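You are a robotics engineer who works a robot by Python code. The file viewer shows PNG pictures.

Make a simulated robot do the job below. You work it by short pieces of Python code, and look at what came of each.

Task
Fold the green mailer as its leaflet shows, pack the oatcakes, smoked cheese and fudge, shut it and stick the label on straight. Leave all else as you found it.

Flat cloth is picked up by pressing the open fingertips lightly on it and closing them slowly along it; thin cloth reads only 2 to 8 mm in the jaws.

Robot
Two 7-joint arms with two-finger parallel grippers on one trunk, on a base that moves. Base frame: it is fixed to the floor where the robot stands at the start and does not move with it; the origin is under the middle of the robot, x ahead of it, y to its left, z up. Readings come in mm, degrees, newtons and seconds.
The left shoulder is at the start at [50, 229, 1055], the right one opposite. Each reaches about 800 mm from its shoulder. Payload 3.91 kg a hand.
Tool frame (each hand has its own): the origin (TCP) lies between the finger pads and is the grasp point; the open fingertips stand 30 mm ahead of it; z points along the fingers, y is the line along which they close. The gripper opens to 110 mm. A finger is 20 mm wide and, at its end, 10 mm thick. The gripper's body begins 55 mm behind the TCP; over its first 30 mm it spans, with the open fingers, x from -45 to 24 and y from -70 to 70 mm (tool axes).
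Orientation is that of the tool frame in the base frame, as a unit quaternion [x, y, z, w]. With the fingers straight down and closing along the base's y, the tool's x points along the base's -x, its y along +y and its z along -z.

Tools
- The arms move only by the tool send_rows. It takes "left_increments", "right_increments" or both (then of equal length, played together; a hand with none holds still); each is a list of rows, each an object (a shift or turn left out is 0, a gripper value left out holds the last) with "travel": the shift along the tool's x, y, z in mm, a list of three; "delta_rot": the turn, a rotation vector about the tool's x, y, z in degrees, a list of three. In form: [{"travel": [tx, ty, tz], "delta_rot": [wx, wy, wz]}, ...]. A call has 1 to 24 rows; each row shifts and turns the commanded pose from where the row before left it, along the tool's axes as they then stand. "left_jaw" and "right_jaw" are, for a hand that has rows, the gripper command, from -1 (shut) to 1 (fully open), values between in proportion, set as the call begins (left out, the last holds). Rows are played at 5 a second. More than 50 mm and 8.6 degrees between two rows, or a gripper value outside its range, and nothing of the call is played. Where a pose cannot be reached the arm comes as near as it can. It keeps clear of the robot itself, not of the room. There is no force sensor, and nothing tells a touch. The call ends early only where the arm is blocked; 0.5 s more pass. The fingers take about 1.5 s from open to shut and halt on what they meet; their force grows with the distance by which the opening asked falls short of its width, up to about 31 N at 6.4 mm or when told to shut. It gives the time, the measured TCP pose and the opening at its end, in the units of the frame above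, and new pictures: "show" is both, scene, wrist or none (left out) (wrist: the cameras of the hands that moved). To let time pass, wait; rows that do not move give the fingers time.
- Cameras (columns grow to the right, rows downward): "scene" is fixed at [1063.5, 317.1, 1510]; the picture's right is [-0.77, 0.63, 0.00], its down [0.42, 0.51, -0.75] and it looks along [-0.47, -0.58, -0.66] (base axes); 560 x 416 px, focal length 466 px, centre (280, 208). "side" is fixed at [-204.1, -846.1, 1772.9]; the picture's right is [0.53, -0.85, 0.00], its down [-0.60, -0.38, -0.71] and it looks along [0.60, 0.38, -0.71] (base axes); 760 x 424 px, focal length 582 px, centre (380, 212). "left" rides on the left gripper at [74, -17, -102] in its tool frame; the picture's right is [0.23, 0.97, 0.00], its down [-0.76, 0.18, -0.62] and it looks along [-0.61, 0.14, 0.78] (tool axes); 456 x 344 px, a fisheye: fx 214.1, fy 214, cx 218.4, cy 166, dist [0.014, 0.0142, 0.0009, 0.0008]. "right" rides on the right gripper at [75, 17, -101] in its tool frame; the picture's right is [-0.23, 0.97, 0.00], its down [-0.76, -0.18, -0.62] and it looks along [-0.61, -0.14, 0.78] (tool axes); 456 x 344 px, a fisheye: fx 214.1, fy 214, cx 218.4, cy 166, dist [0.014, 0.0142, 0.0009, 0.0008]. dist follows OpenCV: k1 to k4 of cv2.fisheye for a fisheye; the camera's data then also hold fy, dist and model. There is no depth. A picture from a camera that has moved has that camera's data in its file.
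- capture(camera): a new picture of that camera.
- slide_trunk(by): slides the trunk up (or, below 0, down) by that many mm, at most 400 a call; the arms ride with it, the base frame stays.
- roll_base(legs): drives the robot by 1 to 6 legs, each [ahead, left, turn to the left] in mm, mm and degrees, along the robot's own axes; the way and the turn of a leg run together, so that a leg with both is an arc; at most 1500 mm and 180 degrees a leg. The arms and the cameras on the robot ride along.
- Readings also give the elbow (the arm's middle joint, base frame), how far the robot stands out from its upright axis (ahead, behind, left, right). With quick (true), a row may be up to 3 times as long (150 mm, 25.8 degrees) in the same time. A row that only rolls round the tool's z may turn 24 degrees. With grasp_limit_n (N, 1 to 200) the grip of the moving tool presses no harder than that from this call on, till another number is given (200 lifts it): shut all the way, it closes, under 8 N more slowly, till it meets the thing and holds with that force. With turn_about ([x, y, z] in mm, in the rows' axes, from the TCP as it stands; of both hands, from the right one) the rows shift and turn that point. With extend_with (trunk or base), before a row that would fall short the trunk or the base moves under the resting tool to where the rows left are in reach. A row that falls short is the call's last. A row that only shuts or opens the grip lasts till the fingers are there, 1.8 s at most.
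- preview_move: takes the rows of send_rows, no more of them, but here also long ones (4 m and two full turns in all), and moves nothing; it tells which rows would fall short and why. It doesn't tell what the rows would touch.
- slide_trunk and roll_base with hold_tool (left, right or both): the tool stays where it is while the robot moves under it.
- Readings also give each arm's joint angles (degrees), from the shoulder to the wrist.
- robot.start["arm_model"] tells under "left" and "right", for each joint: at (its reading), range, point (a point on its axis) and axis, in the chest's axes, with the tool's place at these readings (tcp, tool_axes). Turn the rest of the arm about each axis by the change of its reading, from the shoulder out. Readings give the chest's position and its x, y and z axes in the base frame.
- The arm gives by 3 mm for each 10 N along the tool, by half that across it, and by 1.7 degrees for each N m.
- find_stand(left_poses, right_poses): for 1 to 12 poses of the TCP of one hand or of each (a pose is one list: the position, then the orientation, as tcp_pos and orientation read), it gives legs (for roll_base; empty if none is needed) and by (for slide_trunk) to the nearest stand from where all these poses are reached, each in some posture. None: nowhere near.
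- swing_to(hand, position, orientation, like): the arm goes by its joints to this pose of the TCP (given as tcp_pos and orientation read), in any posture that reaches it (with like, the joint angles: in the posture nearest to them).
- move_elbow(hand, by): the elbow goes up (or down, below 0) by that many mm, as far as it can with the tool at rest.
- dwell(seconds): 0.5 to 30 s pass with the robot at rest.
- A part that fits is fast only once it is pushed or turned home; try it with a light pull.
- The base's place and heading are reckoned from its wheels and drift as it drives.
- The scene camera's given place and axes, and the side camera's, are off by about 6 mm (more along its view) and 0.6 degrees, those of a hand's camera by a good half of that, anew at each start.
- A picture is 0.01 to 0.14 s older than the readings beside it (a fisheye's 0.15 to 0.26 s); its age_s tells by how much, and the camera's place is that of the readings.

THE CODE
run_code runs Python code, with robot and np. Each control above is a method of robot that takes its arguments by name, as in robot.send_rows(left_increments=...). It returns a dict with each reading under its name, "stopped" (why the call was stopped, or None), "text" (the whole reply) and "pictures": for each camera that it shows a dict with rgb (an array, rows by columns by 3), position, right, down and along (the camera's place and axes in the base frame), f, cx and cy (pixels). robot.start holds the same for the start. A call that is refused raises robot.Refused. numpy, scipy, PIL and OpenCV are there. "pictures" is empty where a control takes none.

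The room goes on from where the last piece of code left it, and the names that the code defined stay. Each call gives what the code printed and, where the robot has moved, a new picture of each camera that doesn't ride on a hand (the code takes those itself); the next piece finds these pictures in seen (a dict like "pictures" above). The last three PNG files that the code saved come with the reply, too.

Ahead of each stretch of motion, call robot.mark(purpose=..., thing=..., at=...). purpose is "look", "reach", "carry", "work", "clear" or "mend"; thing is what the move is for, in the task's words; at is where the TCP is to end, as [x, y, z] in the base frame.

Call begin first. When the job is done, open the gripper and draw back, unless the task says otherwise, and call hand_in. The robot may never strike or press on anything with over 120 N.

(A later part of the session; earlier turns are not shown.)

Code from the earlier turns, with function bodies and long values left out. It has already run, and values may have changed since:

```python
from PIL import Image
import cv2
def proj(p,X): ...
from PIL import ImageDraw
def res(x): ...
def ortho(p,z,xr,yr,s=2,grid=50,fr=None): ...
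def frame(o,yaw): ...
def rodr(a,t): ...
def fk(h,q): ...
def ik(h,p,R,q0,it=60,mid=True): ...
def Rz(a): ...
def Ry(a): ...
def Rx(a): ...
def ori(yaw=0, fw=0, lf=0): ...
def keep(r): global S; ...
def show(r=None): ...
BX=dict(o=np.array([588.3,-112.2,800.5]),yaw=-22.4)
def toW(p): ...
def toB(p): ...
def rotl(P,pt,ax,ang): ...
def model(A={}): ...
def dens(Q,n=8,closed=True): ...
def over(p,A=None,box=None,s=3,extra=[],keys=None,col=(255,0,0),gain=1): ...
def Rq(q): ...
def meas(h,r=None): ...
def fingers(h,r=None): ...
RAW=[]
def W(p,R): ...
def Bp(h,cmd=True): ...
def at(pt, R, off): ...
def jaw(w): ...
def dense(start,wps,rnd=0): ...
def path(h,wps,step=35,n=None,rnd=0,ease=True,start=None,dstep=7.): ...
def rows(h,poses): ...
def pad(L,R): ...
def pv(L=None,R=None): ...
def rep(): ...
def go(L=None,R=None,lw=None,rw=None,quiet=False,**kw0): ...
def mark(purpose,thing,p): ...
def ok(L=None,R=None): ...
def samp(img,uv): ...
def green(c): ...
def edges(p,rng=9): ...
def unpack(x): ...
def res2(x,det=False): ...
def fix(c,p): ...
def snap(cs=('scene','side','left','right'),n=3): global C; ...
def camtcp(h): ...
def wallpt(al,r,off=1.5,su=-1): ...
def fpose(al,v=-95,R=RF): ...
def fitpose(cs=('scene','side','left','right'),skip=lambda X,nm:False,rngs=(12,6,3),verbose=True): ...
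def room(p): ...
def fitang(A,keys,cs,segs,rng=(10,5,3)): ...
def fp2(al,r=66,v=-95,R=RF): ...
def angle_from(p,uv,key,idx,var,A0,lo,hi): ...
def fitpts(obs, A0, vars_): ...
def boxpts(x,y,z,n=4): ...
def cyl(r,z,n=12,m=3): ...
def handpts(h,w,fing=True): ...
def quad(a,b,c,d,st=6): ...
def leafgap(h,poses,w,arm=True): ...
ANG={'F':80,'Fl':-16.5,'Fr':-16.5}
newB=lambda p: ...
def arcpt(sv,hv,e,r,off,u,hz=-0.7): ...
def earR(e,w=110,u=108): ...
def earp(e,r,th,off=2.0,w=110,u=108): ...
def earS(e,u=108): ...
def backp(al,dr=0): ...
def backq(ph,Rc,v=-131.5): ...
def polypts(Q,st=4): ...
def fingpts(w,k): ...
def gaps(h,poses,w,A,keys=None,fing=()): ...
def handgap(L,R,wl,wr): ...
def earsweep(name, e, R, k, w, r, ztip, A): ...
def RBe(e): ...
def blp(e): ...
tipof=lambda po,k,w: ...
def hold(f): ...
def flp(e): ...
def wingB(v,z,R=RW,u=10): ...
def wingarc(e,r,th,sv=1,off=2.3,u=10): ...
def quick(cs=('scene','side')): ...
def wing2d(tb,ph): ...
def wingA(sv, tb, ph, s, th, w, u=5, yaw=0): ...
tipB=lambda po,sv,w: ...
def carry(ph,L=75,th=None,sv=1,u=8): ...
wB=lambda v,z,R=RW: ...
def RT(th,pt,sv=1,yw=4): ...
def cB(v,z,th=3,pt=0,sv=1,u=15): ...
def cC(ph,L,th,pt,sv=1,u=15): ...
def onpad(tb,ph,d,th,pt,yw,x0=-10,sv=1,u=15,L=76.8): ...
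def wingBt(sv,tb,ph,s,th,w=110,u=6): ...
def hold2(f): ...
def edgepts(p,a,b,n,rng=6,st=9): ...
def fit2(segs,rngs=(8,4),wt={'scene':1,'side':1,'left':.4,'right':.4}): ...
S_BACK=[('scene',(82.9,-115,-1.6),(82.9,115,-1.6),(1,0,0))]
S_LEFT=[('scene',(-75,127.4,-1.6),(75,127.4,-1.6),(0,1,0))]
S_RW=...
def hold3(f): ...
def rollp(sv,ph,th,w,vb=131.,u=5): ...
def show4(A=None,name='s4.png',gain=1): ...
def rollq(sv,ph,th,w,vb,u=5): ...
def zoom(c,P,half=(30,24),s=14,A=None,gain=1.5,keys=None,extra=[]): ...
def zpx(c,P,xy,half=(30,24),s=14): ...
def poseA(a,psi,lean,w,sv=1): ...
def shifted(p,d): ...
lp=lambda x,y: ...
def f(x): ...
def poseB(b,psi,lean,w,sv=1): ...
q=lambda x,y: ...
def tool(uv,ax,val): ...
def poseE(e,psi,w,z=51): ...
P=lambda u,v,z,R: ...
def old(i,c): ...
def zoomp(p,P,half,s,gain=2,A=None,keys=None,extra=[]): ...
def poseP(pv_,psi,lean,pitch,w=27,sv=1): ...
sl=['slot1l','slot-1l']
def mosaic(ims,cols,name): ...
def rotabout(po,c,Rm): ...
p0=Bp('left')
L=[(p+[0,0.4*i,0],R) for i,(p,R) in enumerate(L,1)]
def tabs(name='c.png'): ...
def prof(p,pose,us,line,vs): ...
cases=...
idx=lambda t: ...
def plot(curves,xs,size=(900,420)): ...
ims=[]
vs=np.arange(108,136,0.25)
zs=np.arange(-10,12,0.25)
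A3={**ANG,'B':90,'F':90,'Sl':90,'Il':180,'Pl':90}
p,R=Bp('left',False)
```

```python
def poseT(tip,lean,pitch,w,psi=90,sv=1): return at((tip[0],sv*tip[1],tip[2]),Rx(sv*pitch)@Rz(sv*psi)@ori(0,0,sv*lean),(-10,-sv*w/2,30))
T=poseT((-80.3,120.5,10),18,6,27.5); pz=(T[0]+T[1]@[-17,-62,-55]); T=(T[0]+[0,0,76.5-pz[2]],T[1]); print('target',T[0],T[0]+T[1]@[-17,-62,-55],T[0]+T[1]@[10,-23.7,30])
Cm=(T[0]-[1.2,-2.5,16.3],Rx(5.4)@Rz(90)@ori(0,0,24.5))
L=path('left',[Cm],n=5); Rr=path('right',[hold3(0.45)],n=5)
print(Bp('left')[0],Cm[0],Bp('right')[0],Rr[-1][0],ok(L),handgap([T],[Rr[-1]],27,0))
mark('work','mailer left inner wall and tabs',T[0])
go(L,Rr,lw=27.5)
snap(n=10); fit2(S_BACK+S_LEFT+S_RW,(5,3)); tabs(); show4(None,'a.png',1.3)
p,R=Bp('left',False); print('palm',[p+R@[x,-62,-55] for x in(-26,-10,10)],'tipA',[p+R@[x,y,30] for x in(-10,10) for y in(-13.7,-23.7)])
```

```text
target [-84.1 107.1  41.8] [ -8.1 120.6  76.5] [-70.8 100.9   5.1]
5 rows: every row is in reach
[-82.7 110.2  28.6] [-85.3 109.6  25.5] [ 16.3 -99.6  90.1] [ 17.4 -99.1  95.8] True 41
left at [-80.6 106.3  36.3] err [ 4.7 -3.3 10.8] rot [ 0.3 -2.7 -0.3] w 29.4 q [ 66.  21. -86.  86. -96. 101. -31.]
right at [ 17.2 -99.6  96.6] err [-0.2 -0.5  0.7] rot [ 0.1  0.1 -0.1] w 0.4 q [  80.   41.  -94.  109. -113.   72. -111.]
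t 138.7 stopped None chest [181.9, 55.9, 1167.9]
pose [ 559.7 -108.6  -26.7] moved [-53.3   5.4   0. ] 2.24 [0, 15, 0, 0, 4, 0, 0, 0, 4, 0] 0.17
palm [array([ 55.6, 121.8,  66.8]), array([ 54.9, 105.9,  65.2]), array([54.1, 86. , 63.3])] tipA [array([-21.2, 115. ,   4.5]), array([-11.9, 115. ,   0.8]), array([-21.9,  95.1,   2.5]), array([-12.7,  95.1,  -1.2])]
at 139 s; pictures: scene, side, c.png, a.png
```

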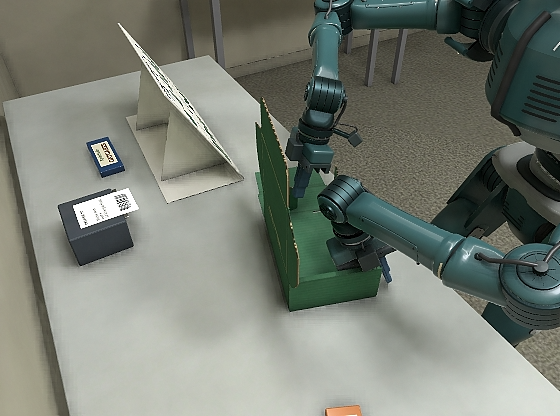

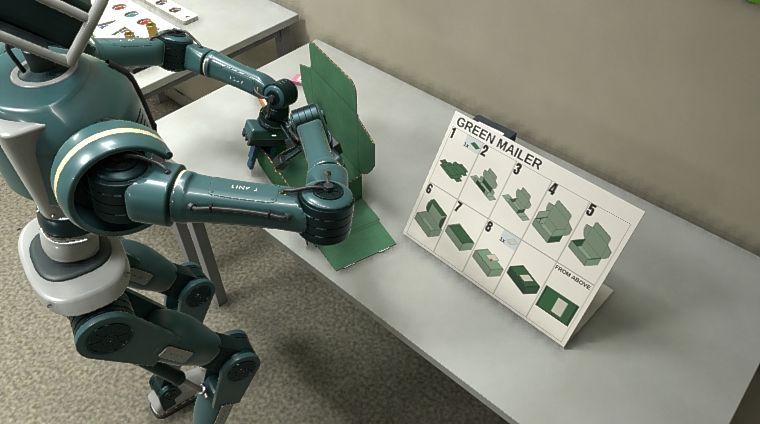

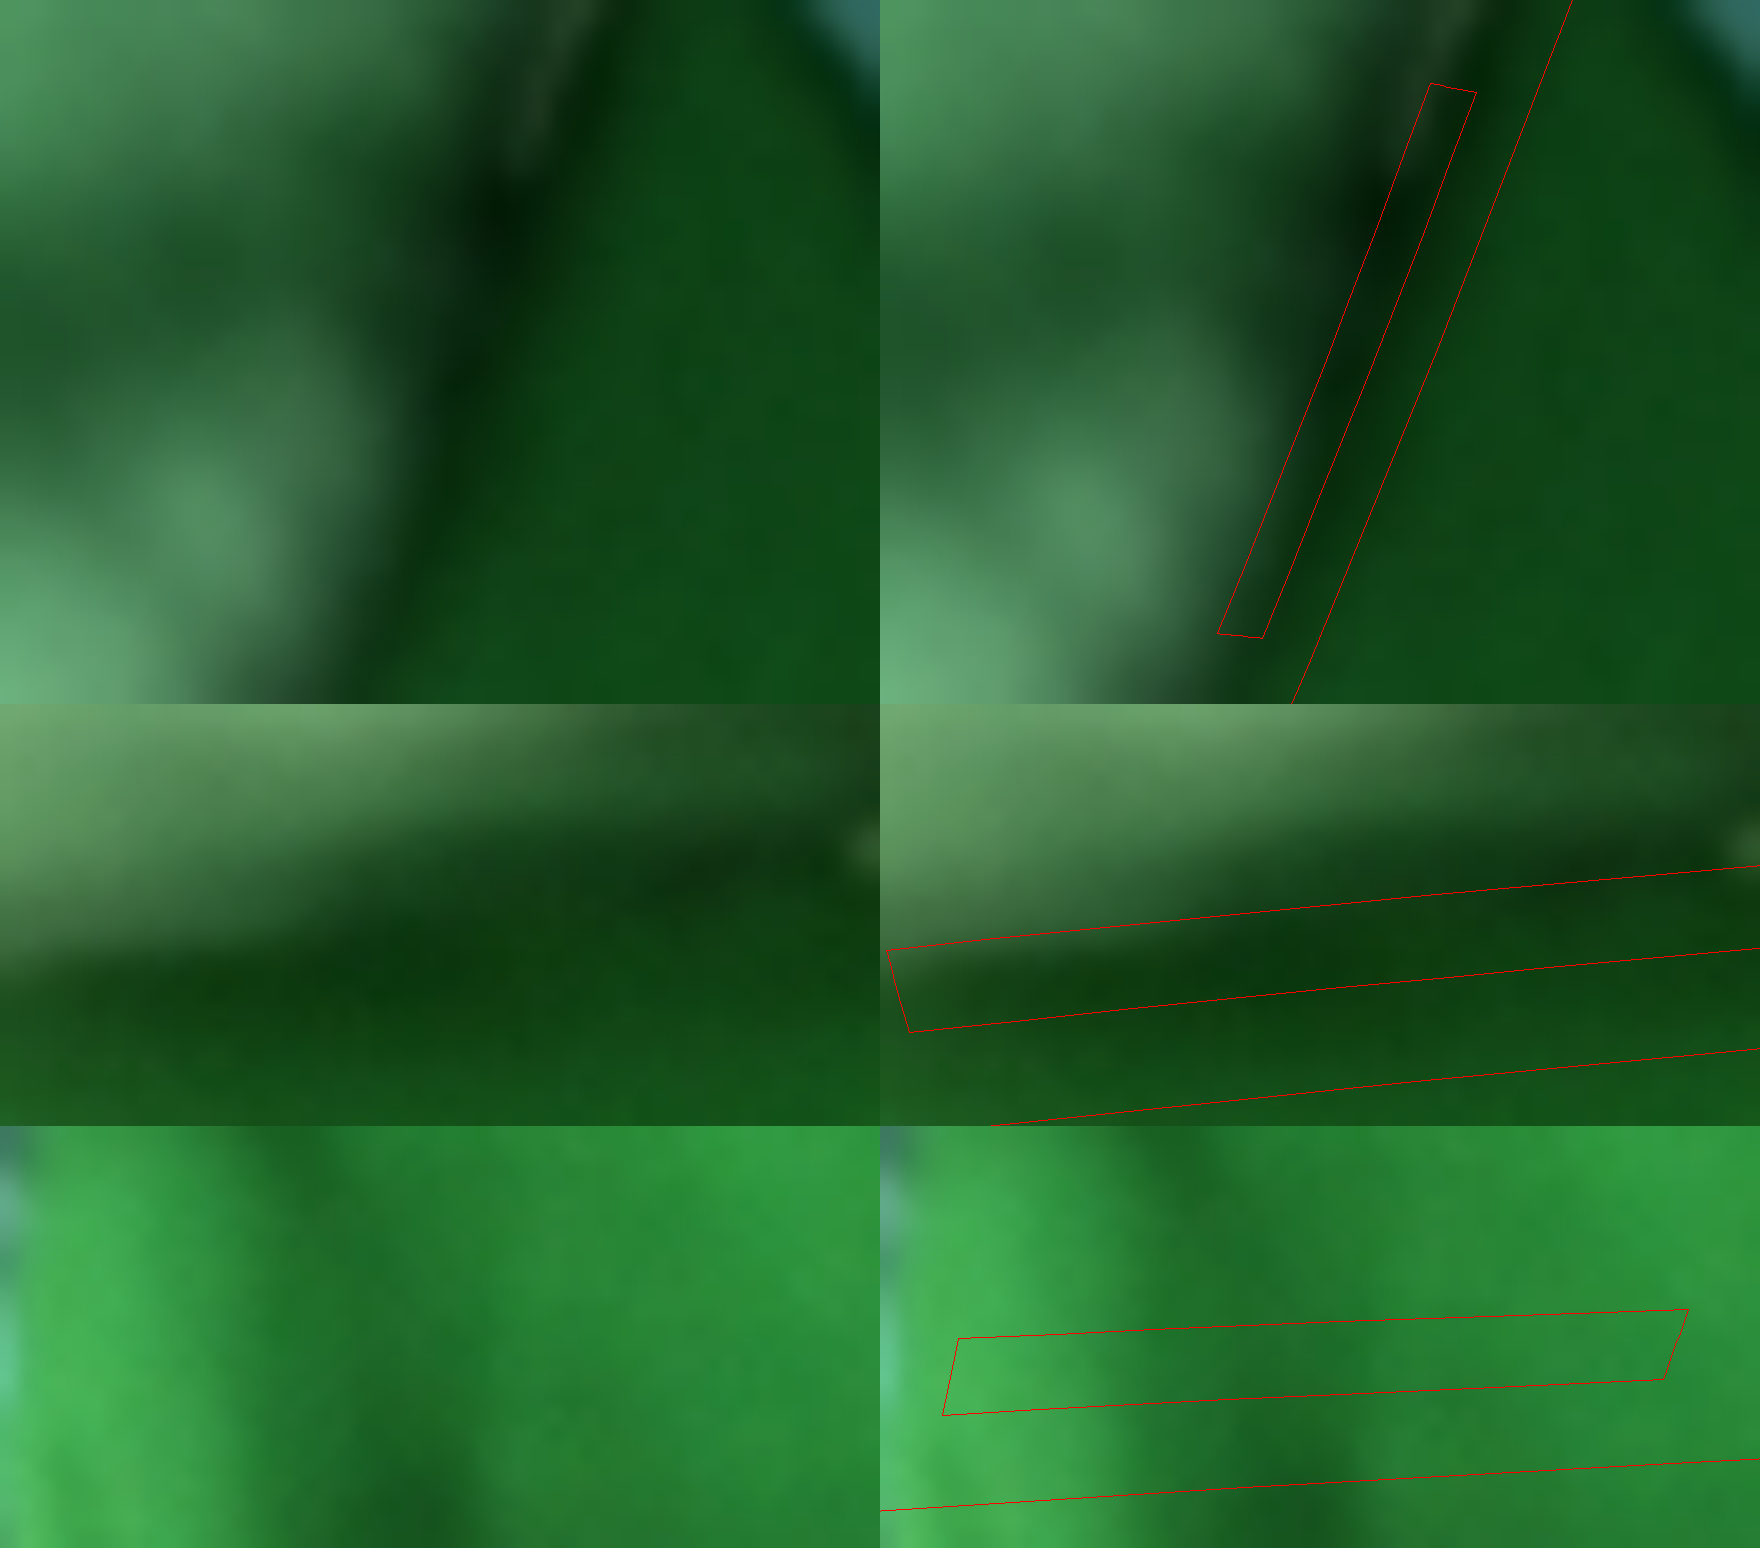

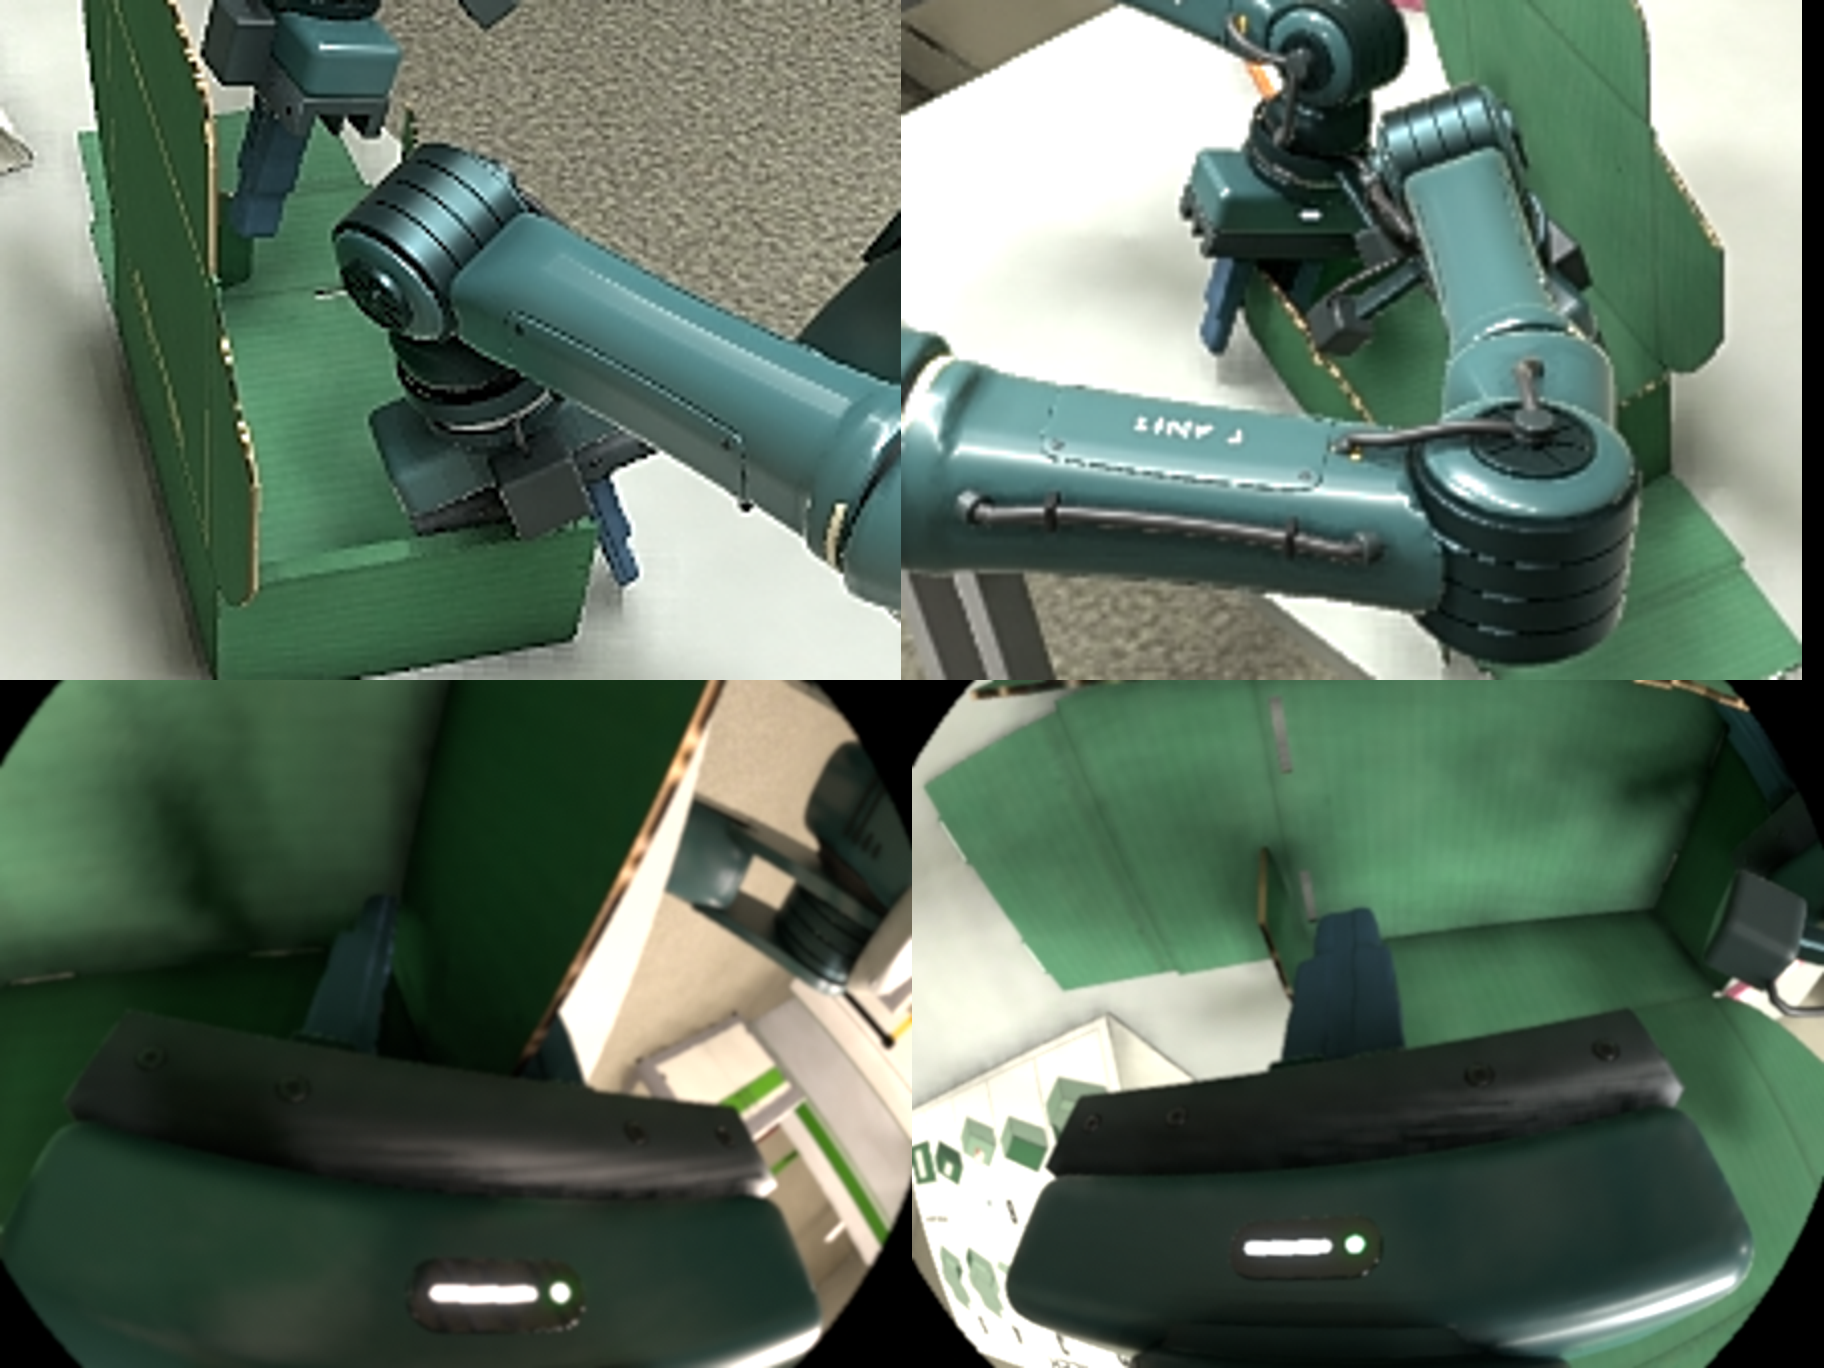

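```python
BX['o']=np.array([608.,-132,802.3]); BX['yaw']=-25.
fit2(S_BACK+S_LEFT+S_RW,(12,8,4,3)); rep()
ANG.update({'B':86,'F':91,'Br':80,'Sl':90,'Il':180})
show4(ANG,'b.png',1.3); tabs()
p,R=Bp('left',False); print('palm',[p+R@[x,-62,-55] for x in(-26,-10,10)],'tipA',[p+R@[x,y,30] for x in(-10,10) for y in(-14.7,-24.7)])
```

```text
pose [ 613.7 -135.5  -26.3] moved [ 6.7 -0.8  0. ] -1.28 [3, 16, 7, 5, 4, 7, 7, 5, 4, 7] 0.19
left at [-83.  102.3  36.3] err [ 4.6 -3.6 10.8] rot [ 0.1 -2.7 -0.3] w 29.4 q [ 66.  21. -86.  86. -96. 101. -31.]
right at [   5.3 -107.9   96.6] err [-0.3 -0.5  0.7] rot [ 0.1  0.1 -0.1] w 0.4 q [  80.   41.  -94.  109. -113.   72. -111.]
t 138.7 stopped None chest [181.9, 55.9, 1167.9]
palm [array([ -4. , 121.7,  66.8]), array([ -4.7, 105.8,  65.2]), array([-5.7, 85.9, 63.3])] tipA [array([-79.8, 115.4,   4.1]), array([-70.5, 115.3,   0.4]), array([-80.8,  95.5,   2.2]), array([-71.5,  95.4,  -1.5])]
at 139 s; pictures: b.png, c.png
```

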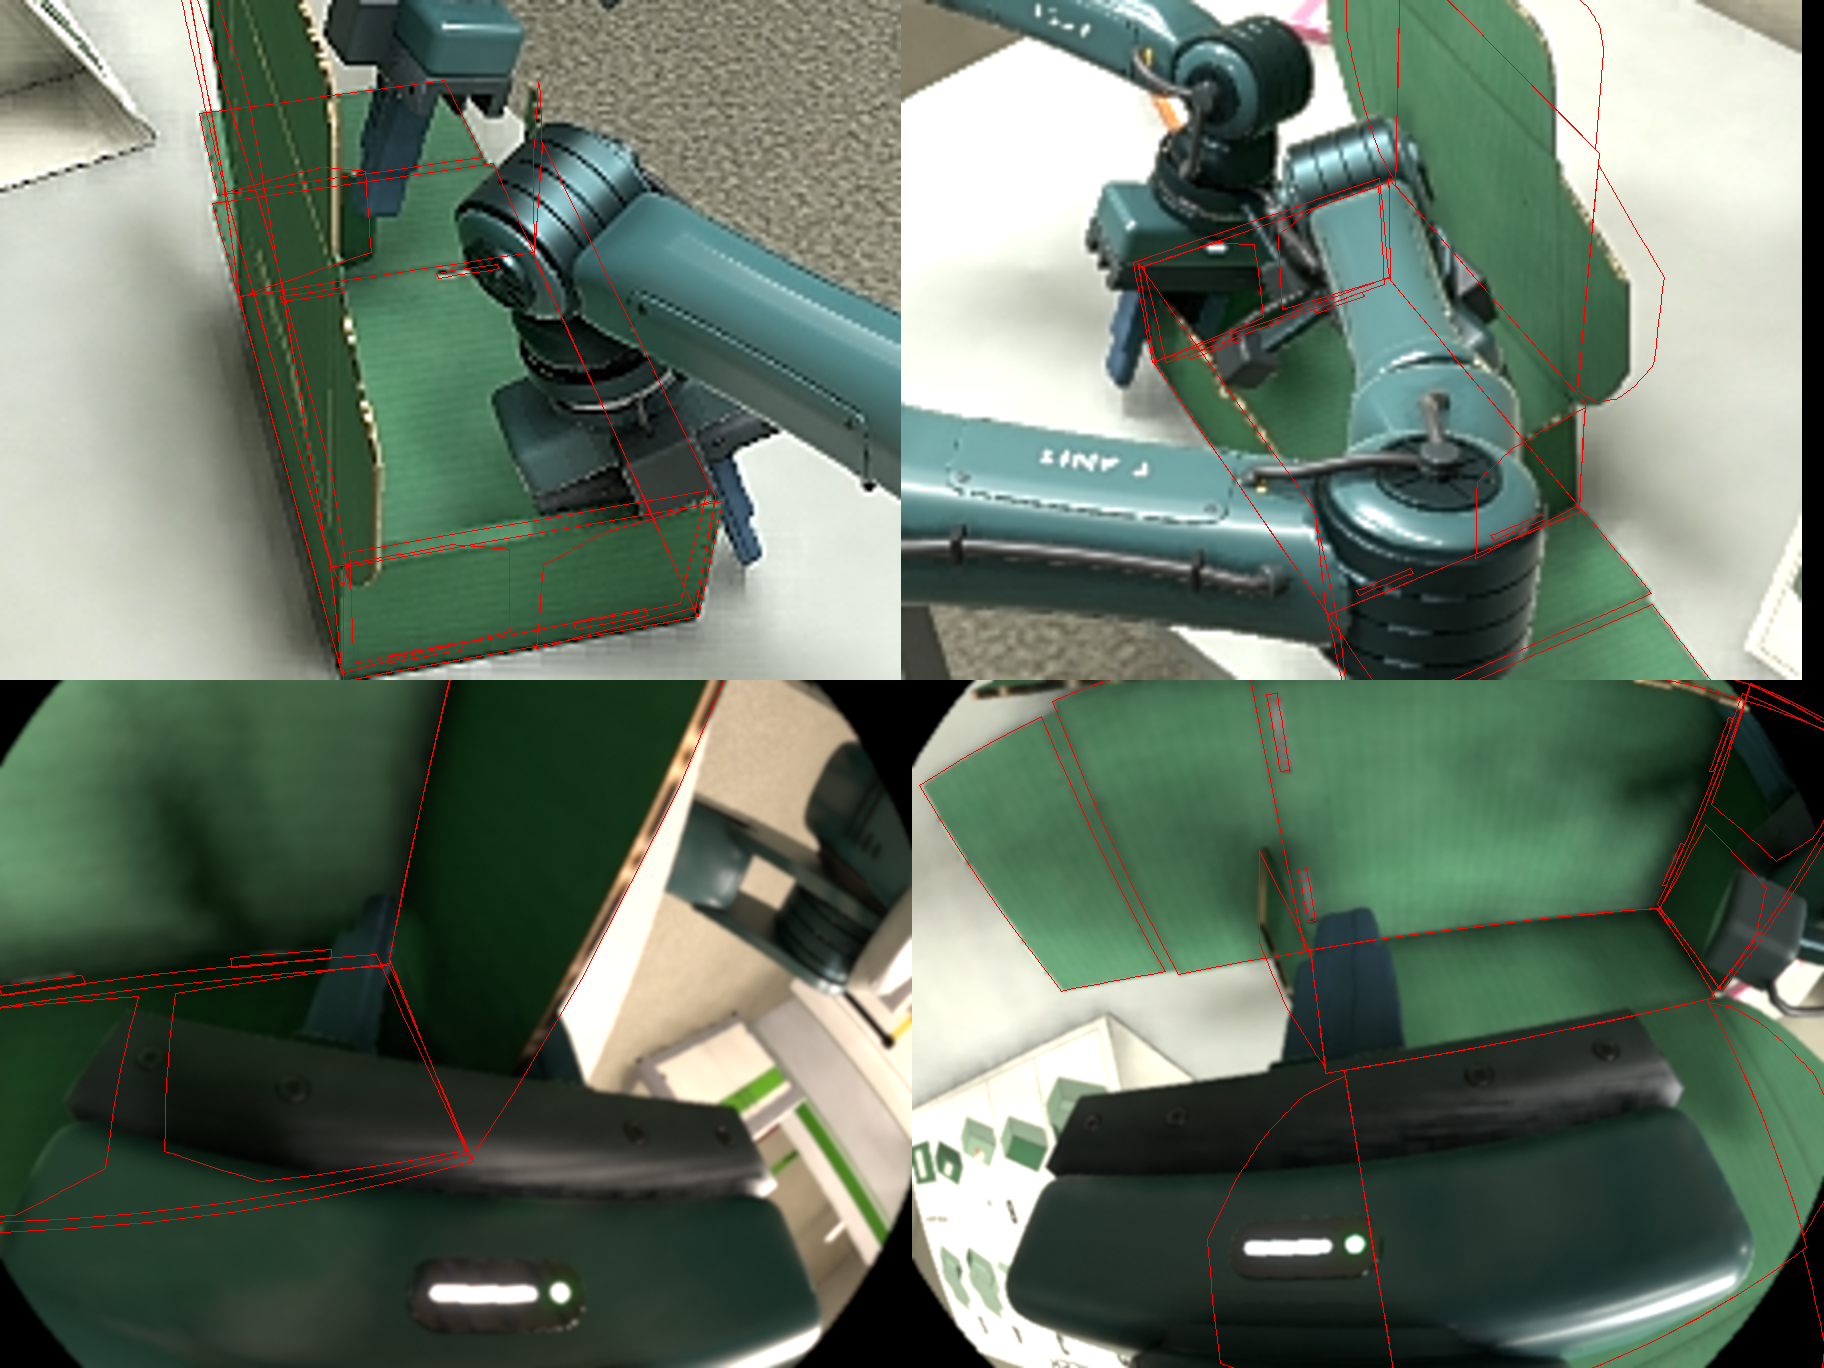

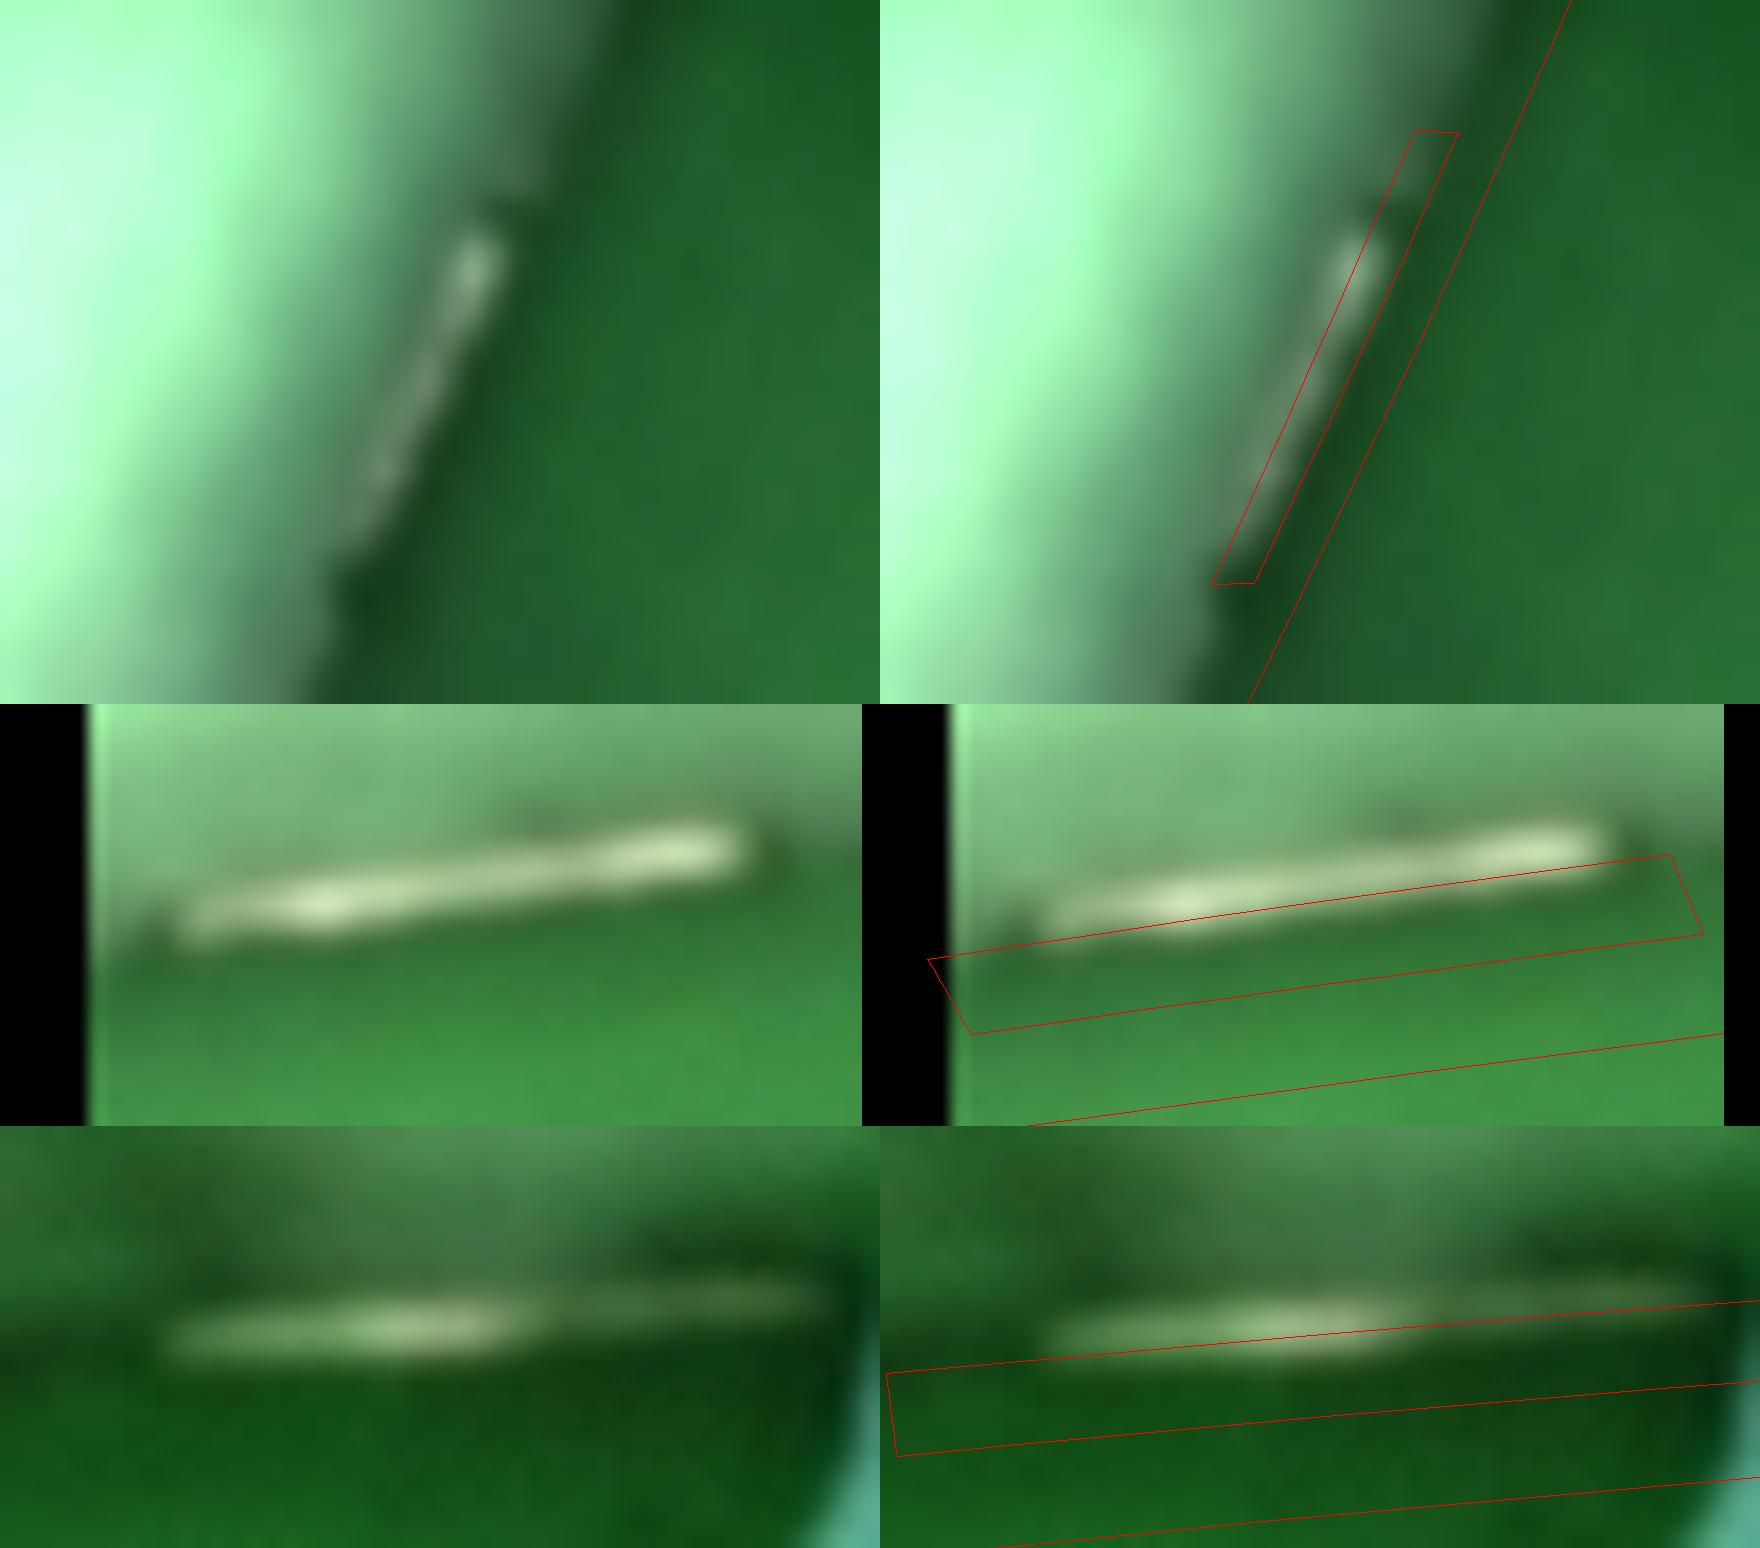

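```python
cases=[(129.1,(594.8,-142.1,-25.8)),(134.7,(600.8,-143.6,-28.3)),(136.5,(603.3,-139.7,-28.7)),(137.4,(603.8,-139.1,-28.9)),(138.7,(*BX['o'][:2],BX['yaw']))]
lin=lambda c:(np.clip(c,0,255)/255)**2.2
ims=[]; zs=np.arange(-22,14,0.25)
for cam,us in(('right',np.arange(35,52,1.)),('left',np.arange(35,52,1.)),('left',np.arange(-50,-36,1.))):
    cur=[]
    for t,po in cases:
        if cam=='left' and t<130: cur.append(np.zeros(len(zs))); continue
        c=lin(prof(old(idx(t),cam),po,us,lambda u,t_:(u,118,t_),zs)); r=c[:,0]-c[:,1]*np.median(c[-20:,0]/c[-20:,1]); k=np.argmax(np.where(zs>-16,c[:,0]/c[:,1],0)); g=c[min(k+24,len(zs)-1),1]
        cur.append(c[:,0]/g); print(cam,us[0],t,'peak z',zs[k],'area',round((r[max(k-12,0):k+13].sum()*0.25)/g,2),'wall',round(g,4))
    ims.append(plot(cur,zs))
ims.append(Image.new('RGB',(10,10)))
def strip(t,po,cam):
    o=np.r_[po[:2],BX['o'][2]]; U,Z=np.meshgrid(np.arange(72,14,-1/15),np.arange(9,-12,-1/15)); X=np.stack([U,np.full_like(U,118),Z],-1)@Rz(po[2]).T+o; p=old(idx(t),cam); uv=proj(p,X).astype(np.float32)-0.5
    return Image.fromarray(np.clip(cv2.remap(np.asarray(p['rgb'],np.float32),uv[...,0],uv[...,1],cv2.INTER_CUBIC)*3.5,0,255).astype(np.uint8))
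mosaic(ims,2,'a.png'); mosaic([strip(t,po,c) for t,po in cases[1:] for c in('right','left')],2,'b.png')
```

```text
right 35.0 129.1 peak z -6.5 area 5.32 wall 0.0138
right 35.0 134.7 peak z -5.75 area 5.36 wall 0.0109
right 35.0 136.5 peak z -1.0 area 5.3 wall 0.0085
right 35.0 137.4 peak z 0.75 area 10.36 wall 0.0061
right 35.0 138.7 peak z -0.75 area 6.11 wall 0.0052
left 35.0 134.7 peak z -8.25 area 6.88 wall 0.0137
left 35.0 136.5 peak z 1.75 area 5.61 wall 0.0102
left 35.0 137.4 peak z 6.5 area 5.78 wall 0.0086
left 35.0 138.7 peak z -2.25 area 5.17 wall 0.0098
left -50.0 134.7 peak z -9.5 area 4.34 wall 0.0026
left -50.0 136.5 peak z 0.25 area 4.21 wall 0.0016
left -50.0 137.4 peak z 5.5 area 7.92 wall 0.0013
left -50.0 138.7 peak z -2.0 area 6.77 wall 0.0017
at 139 s; pictures: a.png, b.png
```

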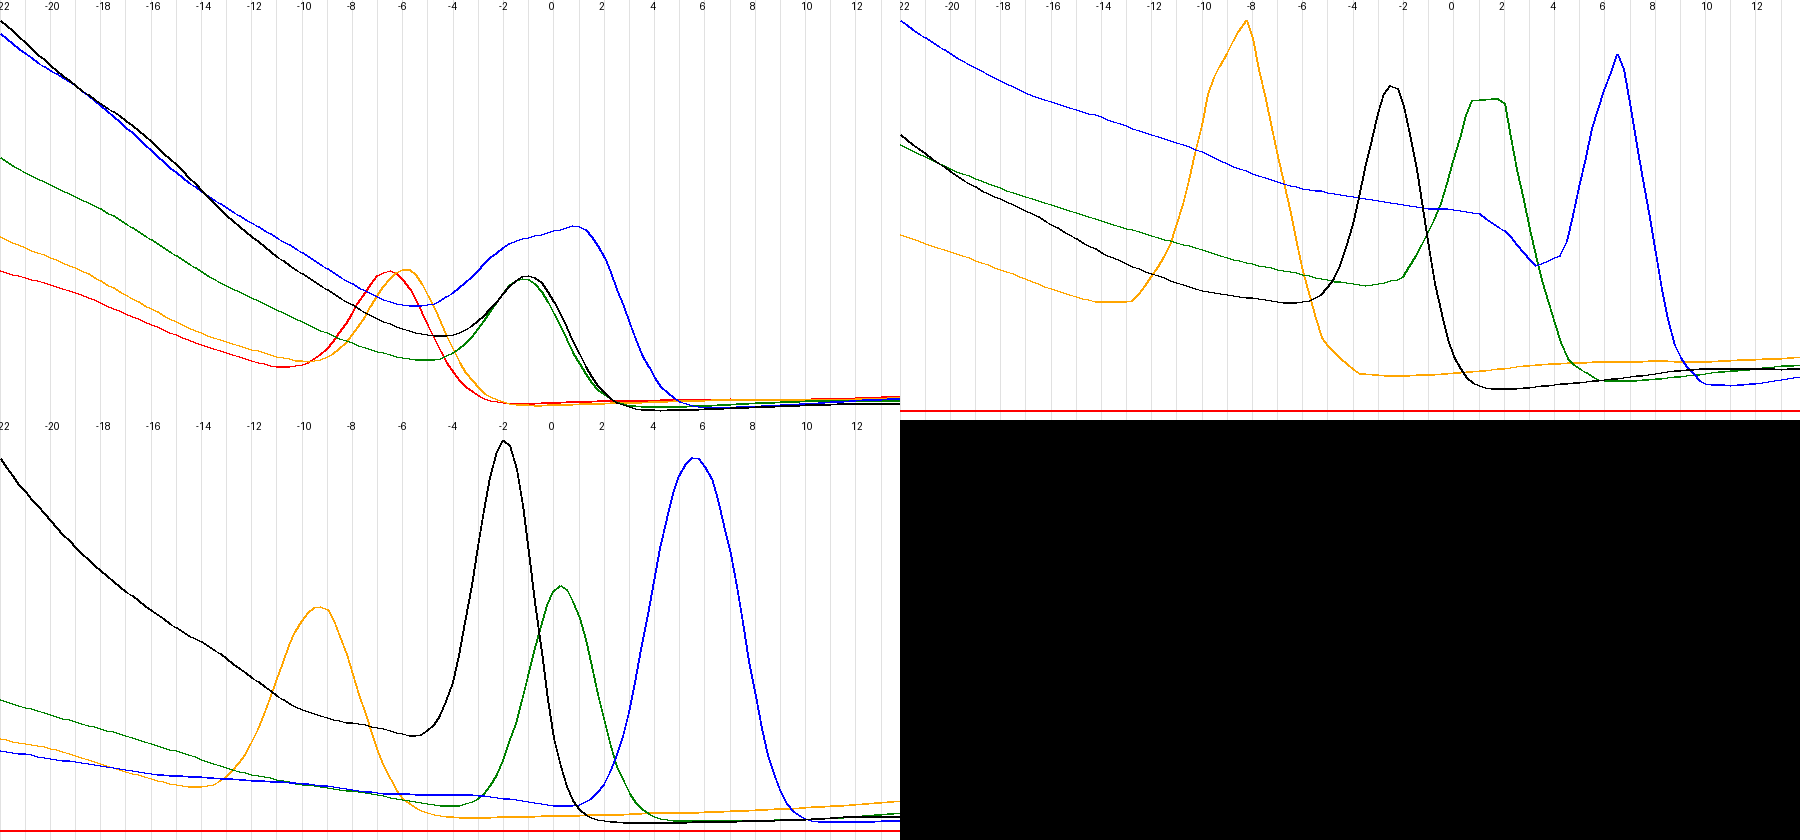

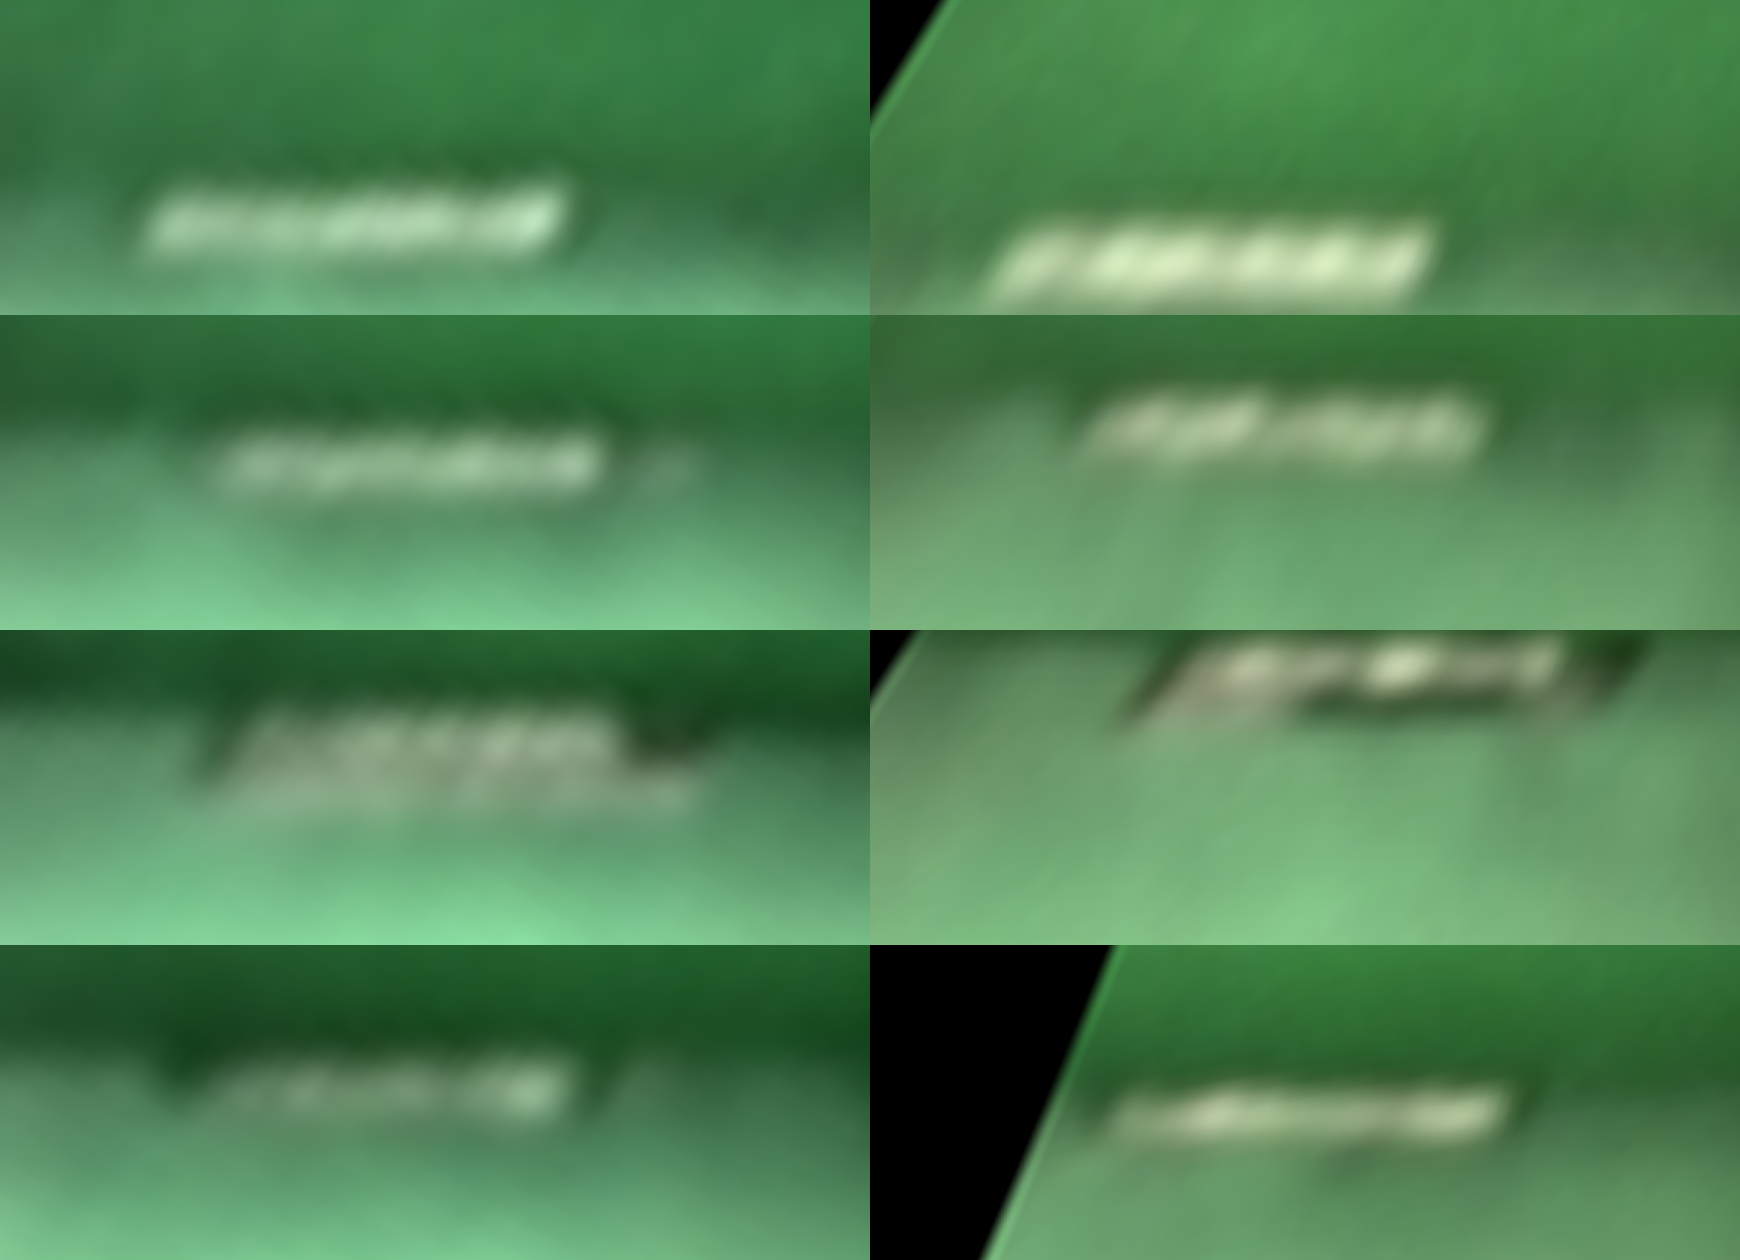

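```python
ims=[]
vs=np.arange(108,136,0.25); cur=[prof(old(idx(t),'scene'),po,np.arange(25,58,1.),lambda u,t_:(u,t_,79),vs)[:,1] for t,po in cases]; ims.append(plot([c/c[60] for c in cur],vs))
ims.append(zoom('scene',(-10,120,78),(45,21),10,gain=2.2))
for b in(86,89.5):
    ims.append(zoom('right',(80,-60,40),(100,45),4.5,gain=2,A={**ANG,'B':b},keys=['B','Br']))
for b in(86,89.5):
    ims.append(zoom('scene',(80,60,60),(30,45),10,gain=2,A={**ANG,'B':b},keys=['B','lid']))
mosaic(ims,2,'a.png')
```

```text
at 139 s; pictures: a.png
```

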